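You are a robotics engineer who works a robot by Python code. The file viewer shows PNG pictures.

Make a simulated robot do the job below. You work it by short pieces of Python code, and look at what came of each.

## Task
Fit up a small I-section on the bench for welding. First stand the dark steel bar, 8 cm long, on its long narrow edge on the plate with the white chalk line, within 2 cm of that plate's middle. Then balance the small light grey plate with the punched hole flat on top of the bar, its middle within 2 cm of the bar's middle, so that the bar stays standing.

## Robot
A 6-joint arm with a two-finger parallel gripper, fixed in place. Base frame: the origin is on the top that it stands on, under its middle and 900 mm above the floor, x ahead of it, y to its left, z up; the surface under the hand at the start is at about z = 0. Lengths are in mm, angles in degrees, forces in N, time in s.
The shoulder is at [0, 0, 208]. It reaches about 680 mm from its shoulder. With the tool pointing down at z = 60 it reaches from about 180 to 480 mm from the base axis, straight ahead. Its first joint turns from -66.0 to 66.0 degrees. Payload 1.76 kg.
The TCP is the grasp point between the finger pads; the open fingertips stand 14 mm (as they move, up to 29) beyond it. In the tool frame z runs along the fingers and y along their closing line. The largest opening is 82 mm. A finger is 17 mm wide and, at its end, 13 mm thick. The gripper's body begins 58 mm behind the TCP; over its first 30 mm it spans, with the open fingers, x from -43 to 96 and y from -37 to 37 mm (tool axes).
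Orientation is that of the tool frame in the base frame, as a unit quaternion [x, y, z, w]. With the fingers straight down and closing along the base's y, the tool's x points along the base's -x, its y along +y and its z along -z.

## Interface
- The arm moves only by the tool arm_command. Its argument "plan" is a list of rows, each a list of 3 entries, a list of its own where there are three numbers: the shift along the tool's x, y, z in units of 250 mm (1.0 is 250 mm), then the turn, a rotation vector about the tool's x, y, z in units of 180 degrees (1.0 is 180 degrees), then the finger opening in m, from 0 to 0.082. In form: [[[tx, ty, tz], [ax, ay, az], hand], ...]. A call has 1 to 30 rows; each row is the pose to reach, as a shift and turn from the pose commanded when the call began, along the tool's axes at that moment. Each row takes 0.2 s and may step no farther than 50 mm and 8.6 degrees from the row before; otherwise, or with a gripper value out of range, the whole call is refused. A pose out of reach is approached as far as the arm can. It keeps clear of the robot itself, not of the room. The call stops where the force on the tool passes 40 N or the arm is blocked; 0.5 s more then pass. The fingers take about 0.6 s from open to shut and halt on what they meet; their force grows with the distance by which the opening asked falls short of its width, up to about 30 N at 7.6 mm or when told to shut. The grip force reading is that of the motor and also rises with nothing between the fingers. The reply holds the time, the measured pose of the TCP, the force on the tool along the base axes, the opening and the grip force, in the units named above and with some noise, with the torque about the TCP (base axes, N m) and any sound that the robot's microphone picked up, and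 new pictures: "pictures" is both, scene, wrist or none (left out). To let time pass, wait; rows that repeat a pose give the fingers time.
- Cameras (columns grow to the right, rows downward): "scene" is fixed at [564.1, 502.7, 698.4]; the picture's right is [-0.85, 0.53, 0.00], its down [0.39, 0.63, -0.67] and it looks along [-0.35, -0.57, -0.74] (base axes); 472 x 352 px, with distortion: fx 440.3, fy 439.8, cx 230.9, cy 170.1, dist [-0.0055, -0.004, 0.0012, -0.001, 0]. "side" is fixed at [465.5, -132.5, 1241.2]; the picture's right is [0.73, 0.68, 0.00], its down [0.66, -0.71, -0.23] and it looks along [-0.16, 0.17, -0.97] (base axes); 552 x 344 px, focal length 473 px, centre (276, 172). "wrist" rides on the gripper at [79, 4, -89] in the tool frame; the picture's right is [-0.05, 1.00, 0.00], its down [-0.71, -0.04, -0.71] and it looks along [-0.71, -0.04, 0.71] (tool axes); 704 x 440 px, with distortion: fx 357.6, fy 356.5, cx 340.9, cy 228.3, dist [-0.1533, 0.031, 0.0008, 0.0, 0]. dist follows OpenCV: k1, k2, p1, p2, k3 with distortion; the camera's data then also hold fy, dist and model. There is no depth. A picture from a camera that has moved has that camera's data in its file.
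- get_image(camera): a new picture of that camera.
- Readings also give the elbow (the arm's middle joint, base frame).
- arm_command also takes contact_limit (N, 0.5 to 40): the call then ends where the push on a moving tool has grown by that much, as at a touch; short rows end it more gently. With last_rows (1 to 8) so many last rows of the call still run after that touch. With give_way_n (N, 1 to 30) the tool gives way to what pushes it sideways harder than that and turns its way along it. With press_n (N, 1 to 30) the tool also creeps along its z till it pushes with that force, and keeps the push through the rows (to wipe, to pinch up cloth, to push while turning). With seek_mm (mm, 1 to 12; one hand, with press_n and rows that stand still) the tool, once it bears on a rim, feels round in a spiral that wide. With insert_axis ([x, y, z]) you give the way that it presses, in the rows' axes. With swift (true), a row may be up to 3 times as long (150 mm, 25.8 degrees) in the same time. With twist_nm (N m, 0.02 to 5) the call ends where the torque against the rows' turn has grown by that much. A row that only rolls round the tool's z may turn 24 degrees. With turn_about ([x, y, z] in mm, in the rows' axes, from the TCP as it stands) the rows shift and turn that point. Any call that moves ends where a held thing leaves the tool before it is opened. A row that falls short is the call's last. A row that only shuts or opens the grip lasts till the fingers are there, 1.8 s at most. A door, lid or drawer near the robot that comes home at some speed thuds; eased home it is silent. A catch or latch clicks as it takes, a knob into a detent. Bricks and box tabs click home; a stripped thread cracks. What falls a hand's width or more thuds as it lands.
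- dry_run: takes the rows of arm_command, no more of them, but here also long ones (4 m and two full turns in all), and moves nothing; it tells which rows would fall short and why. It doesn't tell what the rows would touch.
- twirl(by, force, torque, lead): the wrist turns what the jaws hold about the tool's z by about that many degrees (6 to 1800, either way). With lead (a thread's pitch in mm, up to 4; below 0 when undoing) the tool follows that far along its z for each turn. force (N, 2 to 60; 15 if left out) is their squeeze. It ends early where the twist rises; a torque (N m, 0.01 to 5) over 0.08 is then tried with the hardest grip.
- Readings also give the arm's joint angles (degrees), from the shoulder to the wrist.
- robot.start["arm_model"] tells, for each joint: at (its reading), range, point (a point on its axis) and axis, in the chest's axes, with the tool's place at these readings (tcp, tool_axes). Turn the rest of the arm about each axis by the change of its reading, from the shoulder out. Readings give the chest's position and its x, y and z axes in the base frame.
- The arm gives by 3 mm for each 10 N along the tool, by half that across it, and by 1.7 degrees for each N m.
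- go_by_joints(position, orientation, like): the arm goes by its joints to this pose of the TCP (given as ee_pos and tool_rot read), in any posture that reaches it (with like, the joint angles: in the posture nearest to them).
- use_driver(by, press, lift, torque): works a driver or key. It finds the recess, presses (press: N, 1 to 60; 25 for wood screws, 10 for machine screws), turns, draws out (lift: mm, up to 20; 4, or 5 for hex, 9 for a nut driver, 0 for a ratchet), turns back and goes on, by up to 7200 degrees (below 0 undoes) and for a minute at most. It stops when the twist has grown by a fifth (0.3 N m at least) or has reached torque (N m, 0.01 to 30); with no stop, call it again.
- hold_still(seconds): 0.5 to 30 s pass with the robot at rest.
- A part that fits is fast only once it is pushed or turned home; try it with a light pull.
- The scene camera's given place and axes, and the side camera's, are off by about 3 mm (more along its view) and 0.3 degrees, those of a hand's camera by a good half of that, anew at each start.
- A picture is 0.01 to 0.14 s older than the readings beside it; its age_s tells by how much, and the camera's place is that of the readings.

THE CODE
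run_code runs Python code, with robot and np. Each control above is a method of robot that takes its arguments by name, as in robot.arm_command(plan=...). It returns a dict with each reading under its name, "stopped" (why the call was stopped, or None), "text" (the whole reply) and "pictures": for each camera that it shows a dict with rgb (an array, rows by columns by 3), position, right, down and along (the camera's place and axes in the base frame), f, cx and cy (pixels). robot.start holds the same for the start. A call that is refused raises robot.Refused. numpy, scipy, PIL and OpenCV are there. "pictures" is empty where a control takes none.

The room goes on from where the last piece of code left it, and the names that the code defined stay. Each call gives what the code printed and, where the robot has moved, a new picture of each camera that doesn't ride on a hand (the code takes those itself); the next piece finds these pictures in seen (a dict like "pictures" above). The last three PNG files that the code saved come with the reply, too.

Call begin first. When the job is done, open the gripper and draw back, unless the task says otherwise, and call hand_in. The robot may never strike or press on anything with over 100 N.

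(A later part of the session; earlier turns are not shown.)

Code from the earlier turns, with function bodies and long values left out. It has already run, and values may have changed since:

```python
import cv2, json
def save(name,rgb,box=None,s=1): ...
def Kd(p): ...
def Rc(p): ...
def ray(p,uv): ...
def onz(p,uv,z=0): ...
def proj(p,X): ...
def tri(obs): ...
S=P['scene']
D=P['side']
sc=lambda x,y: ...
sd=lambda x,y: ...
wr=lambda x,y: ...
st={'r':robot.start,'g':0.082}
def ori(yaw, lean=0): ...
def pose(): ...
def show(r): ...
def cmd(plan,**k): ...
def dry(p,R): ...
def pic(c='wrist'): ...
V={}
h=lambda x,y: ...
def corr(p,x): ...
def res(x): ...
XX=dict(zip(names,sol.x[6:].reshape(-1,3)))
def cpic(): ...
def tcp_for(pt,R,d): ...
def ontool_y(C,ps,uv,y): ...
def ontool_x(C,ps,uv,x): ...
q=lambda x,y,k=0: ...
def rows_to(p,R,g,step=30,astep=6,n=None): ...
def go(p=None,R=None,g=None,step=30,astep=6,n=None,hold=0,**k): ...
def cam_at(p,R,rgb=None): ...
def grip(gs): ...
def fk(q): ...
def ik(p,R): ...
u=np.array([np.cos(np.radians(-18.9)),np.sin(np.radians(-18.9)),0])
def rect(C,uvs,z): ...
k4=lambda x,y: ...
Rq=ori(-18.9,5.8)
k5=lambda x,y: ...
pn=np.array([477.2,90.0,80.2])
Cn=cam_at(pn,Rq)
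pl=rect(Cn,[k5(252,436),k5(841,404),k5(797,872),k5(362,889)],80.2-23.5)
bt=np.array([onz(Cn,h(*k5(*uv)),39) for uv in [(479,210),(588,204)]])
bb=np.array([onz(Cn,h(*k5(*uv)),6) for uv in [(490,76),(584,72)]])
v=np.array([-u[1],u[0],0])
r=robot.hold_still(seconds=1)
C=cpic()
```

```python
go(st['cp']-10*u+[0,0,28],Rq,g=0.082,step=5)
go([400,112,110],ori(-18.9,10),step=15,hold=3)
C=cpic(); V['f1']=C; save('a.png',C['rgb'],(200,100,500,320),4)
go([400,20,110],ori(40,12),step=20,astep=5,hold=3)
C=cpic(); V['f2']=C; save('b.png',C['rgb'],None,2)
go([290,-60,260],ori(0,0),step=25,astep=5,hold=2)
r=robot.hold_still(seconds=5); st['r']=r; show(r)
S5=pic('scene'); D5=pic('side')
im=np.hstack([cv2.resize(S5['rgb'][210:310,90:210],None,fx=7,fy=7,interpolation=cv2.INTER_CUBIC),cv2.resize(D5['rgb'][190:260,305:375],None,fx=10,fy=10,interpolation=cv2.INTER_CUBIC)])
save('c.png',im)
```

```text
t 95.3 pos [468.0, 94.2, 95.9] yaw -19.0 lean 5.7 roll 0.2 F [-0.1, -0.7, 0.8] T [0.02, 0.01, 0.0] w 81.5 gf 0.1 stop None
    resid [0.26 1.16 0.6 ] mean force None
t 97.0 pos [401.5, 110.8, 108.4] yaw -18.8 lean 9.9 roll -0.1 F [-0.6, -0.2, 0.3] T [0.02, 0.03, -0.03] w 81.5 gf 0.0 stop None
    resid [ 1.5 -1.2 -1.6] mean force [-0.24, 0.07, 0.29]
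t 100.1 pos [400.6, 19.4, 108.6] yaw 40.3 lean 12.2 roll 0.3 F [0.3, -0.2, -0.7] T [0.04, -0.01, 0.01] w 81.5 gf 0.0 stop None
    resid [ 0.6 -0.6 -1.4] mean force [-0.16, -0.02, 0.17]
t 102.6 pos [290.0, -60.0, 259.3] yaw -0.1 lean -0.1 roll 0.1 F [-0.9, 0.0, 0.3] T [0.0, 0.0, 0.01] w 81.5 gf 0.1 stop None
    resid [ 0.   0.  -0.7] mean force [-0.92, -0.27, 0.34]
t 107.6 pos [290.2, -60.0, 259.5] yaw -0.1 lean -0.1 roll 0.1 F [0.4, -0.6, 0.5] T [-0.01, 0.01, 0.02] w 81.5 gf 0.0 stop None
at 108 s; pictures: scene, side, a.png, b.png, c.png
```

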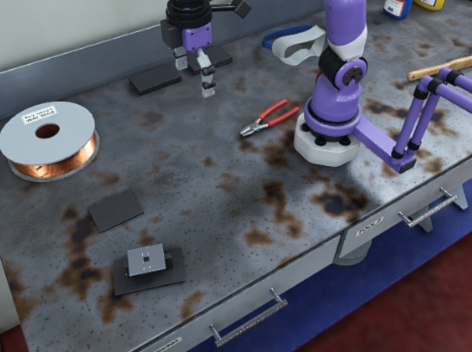

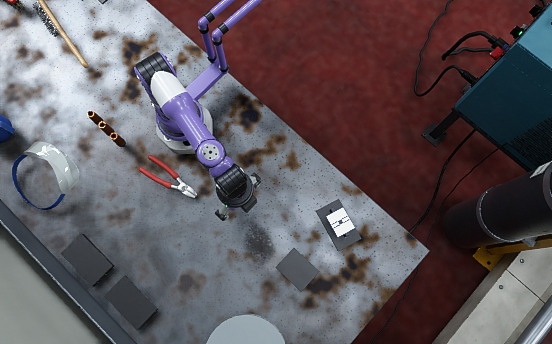

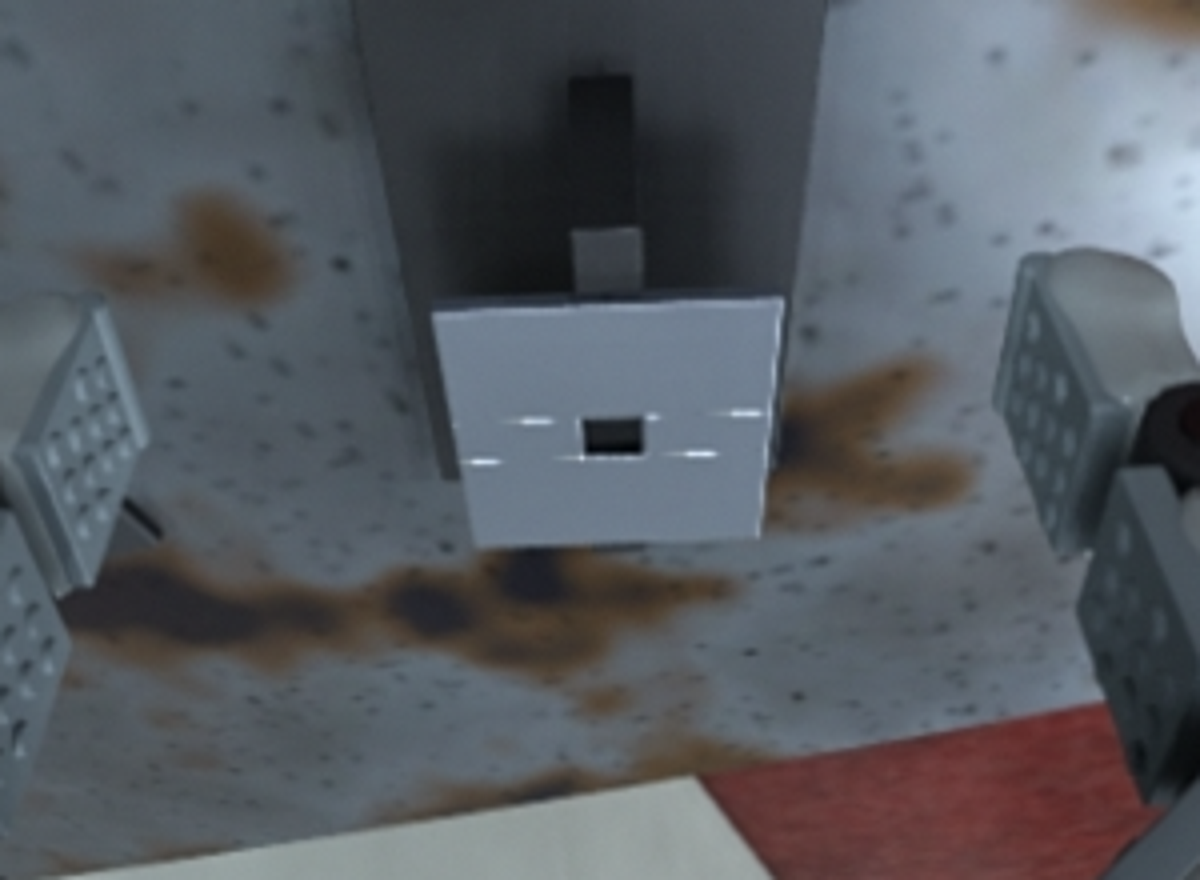

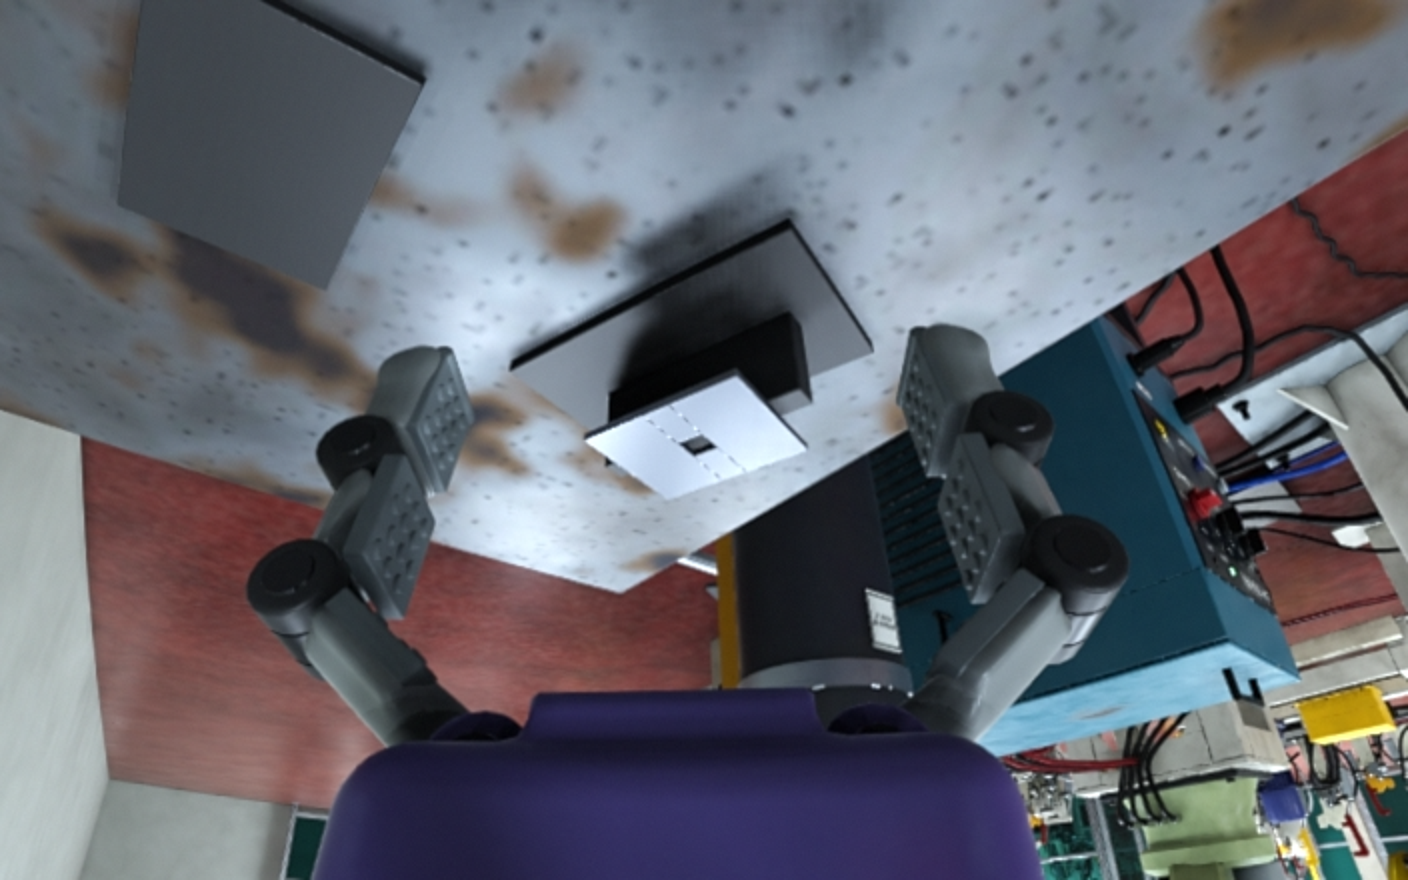

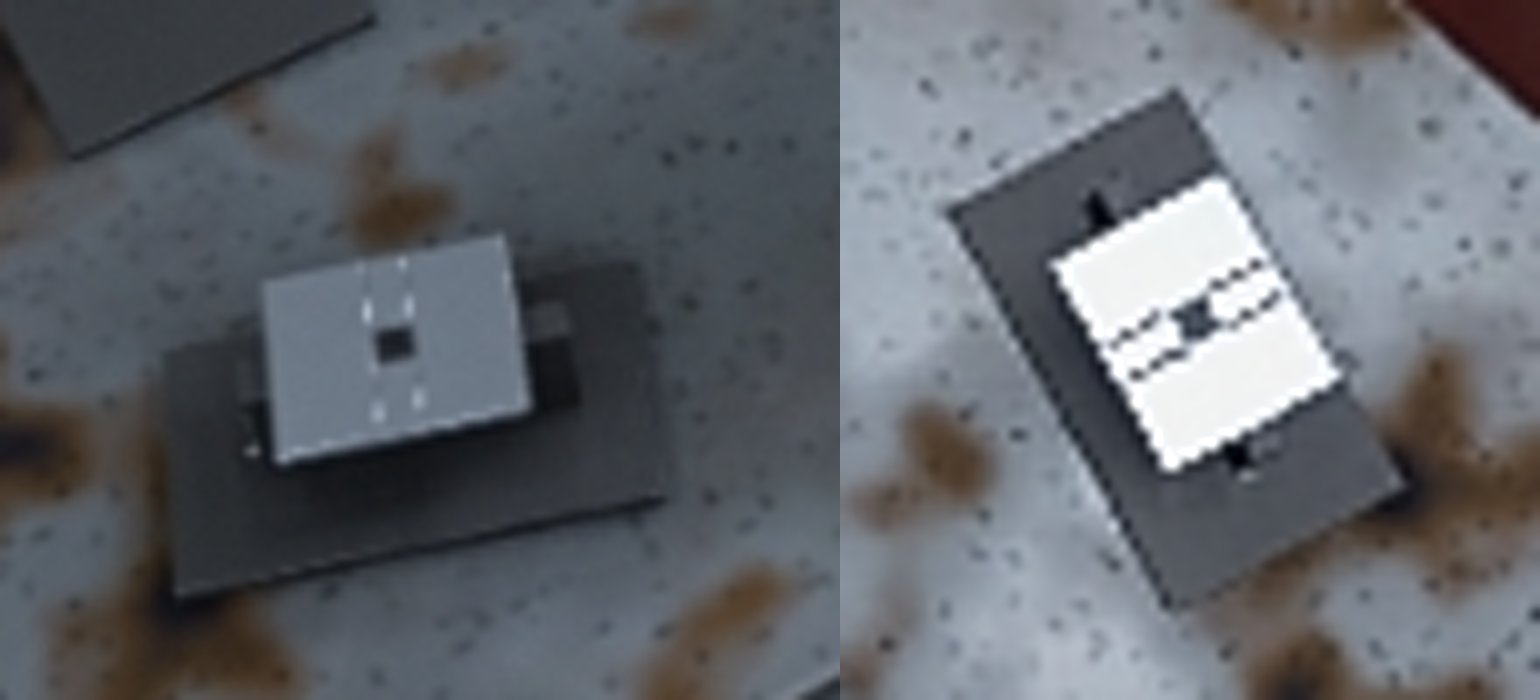

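```python
f1,f2=V['f1'],V['f2']
k6=lambda x,y:(200+x/4-.5,100+y/4-.5)
top=np.array([tri([(f1,k6(*a)),(f2,h(*b))])[0] for a,b in [((433,313),(738,376)),((784,298),(807,449)),((760,538),(668,499)),((476,547),(585,440))]])
print('small plate',top,top.mean(0))
be=np.array([tri([(f1,k6(*a)),(f2,h(*b))])[0] for a,b in [((572,231),(802,390)),((641,227),(812,401))]])
print('bar near top',be,'bar middle',be.mean(0)+40*u)
print('chalk plate middle',np.mean([XX[k] for k in ('c1','c2','c3','c4')],0), 'corners now',[onz(f2,h(*b),5) for b in [(789,227),(873,351),(511,370)]])
d=np.abs(D5['rgb'].astype(int)-D['rgb'].astype(int)).max(2); d2=np.abs(S5['rgb'].astype(int)-S['rgb'].astype(int)).max(2)
save('a.png',np.hstack([np.clip(d*3,0,255),np.clip(d2[:344]*3,0,255)]).astype(np.uint8),None,1.4)
```

```text
small plate [[442.47  75.5   44.94]
 [459.48 122.33  43.78]
 [515.46 103.12  44.46]
 [498.86  56.25  44.7 ]] [479.06  89.3   44.47]
bar near top [[437.95  98.58  42.12]
 [441.81 107.13  40.53]] bar middle [477.72  89.9   41.32]
chalk plate middle [481.63  87.73   5.11] corners now [array([414.04,  74.83,   5.  ]), array([436.66, 140.74,   5.  ]), array([526.25,  36.86,   5.  ])]
at 108 s; pictures: a.png
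```

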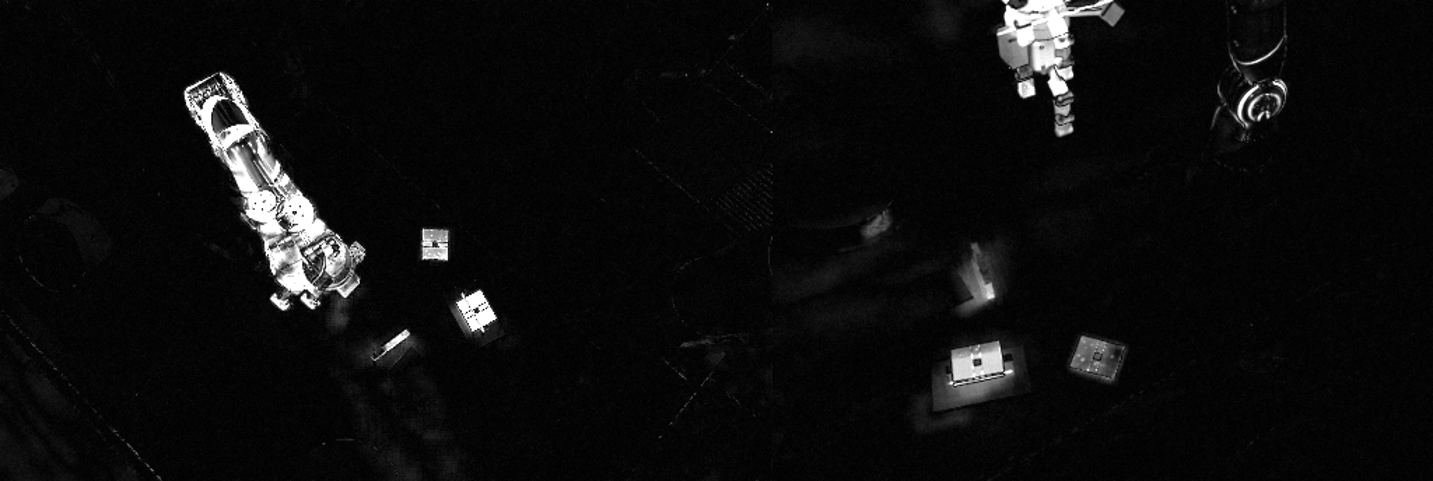

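Request:
hand_in()

```text
Handed in.
```

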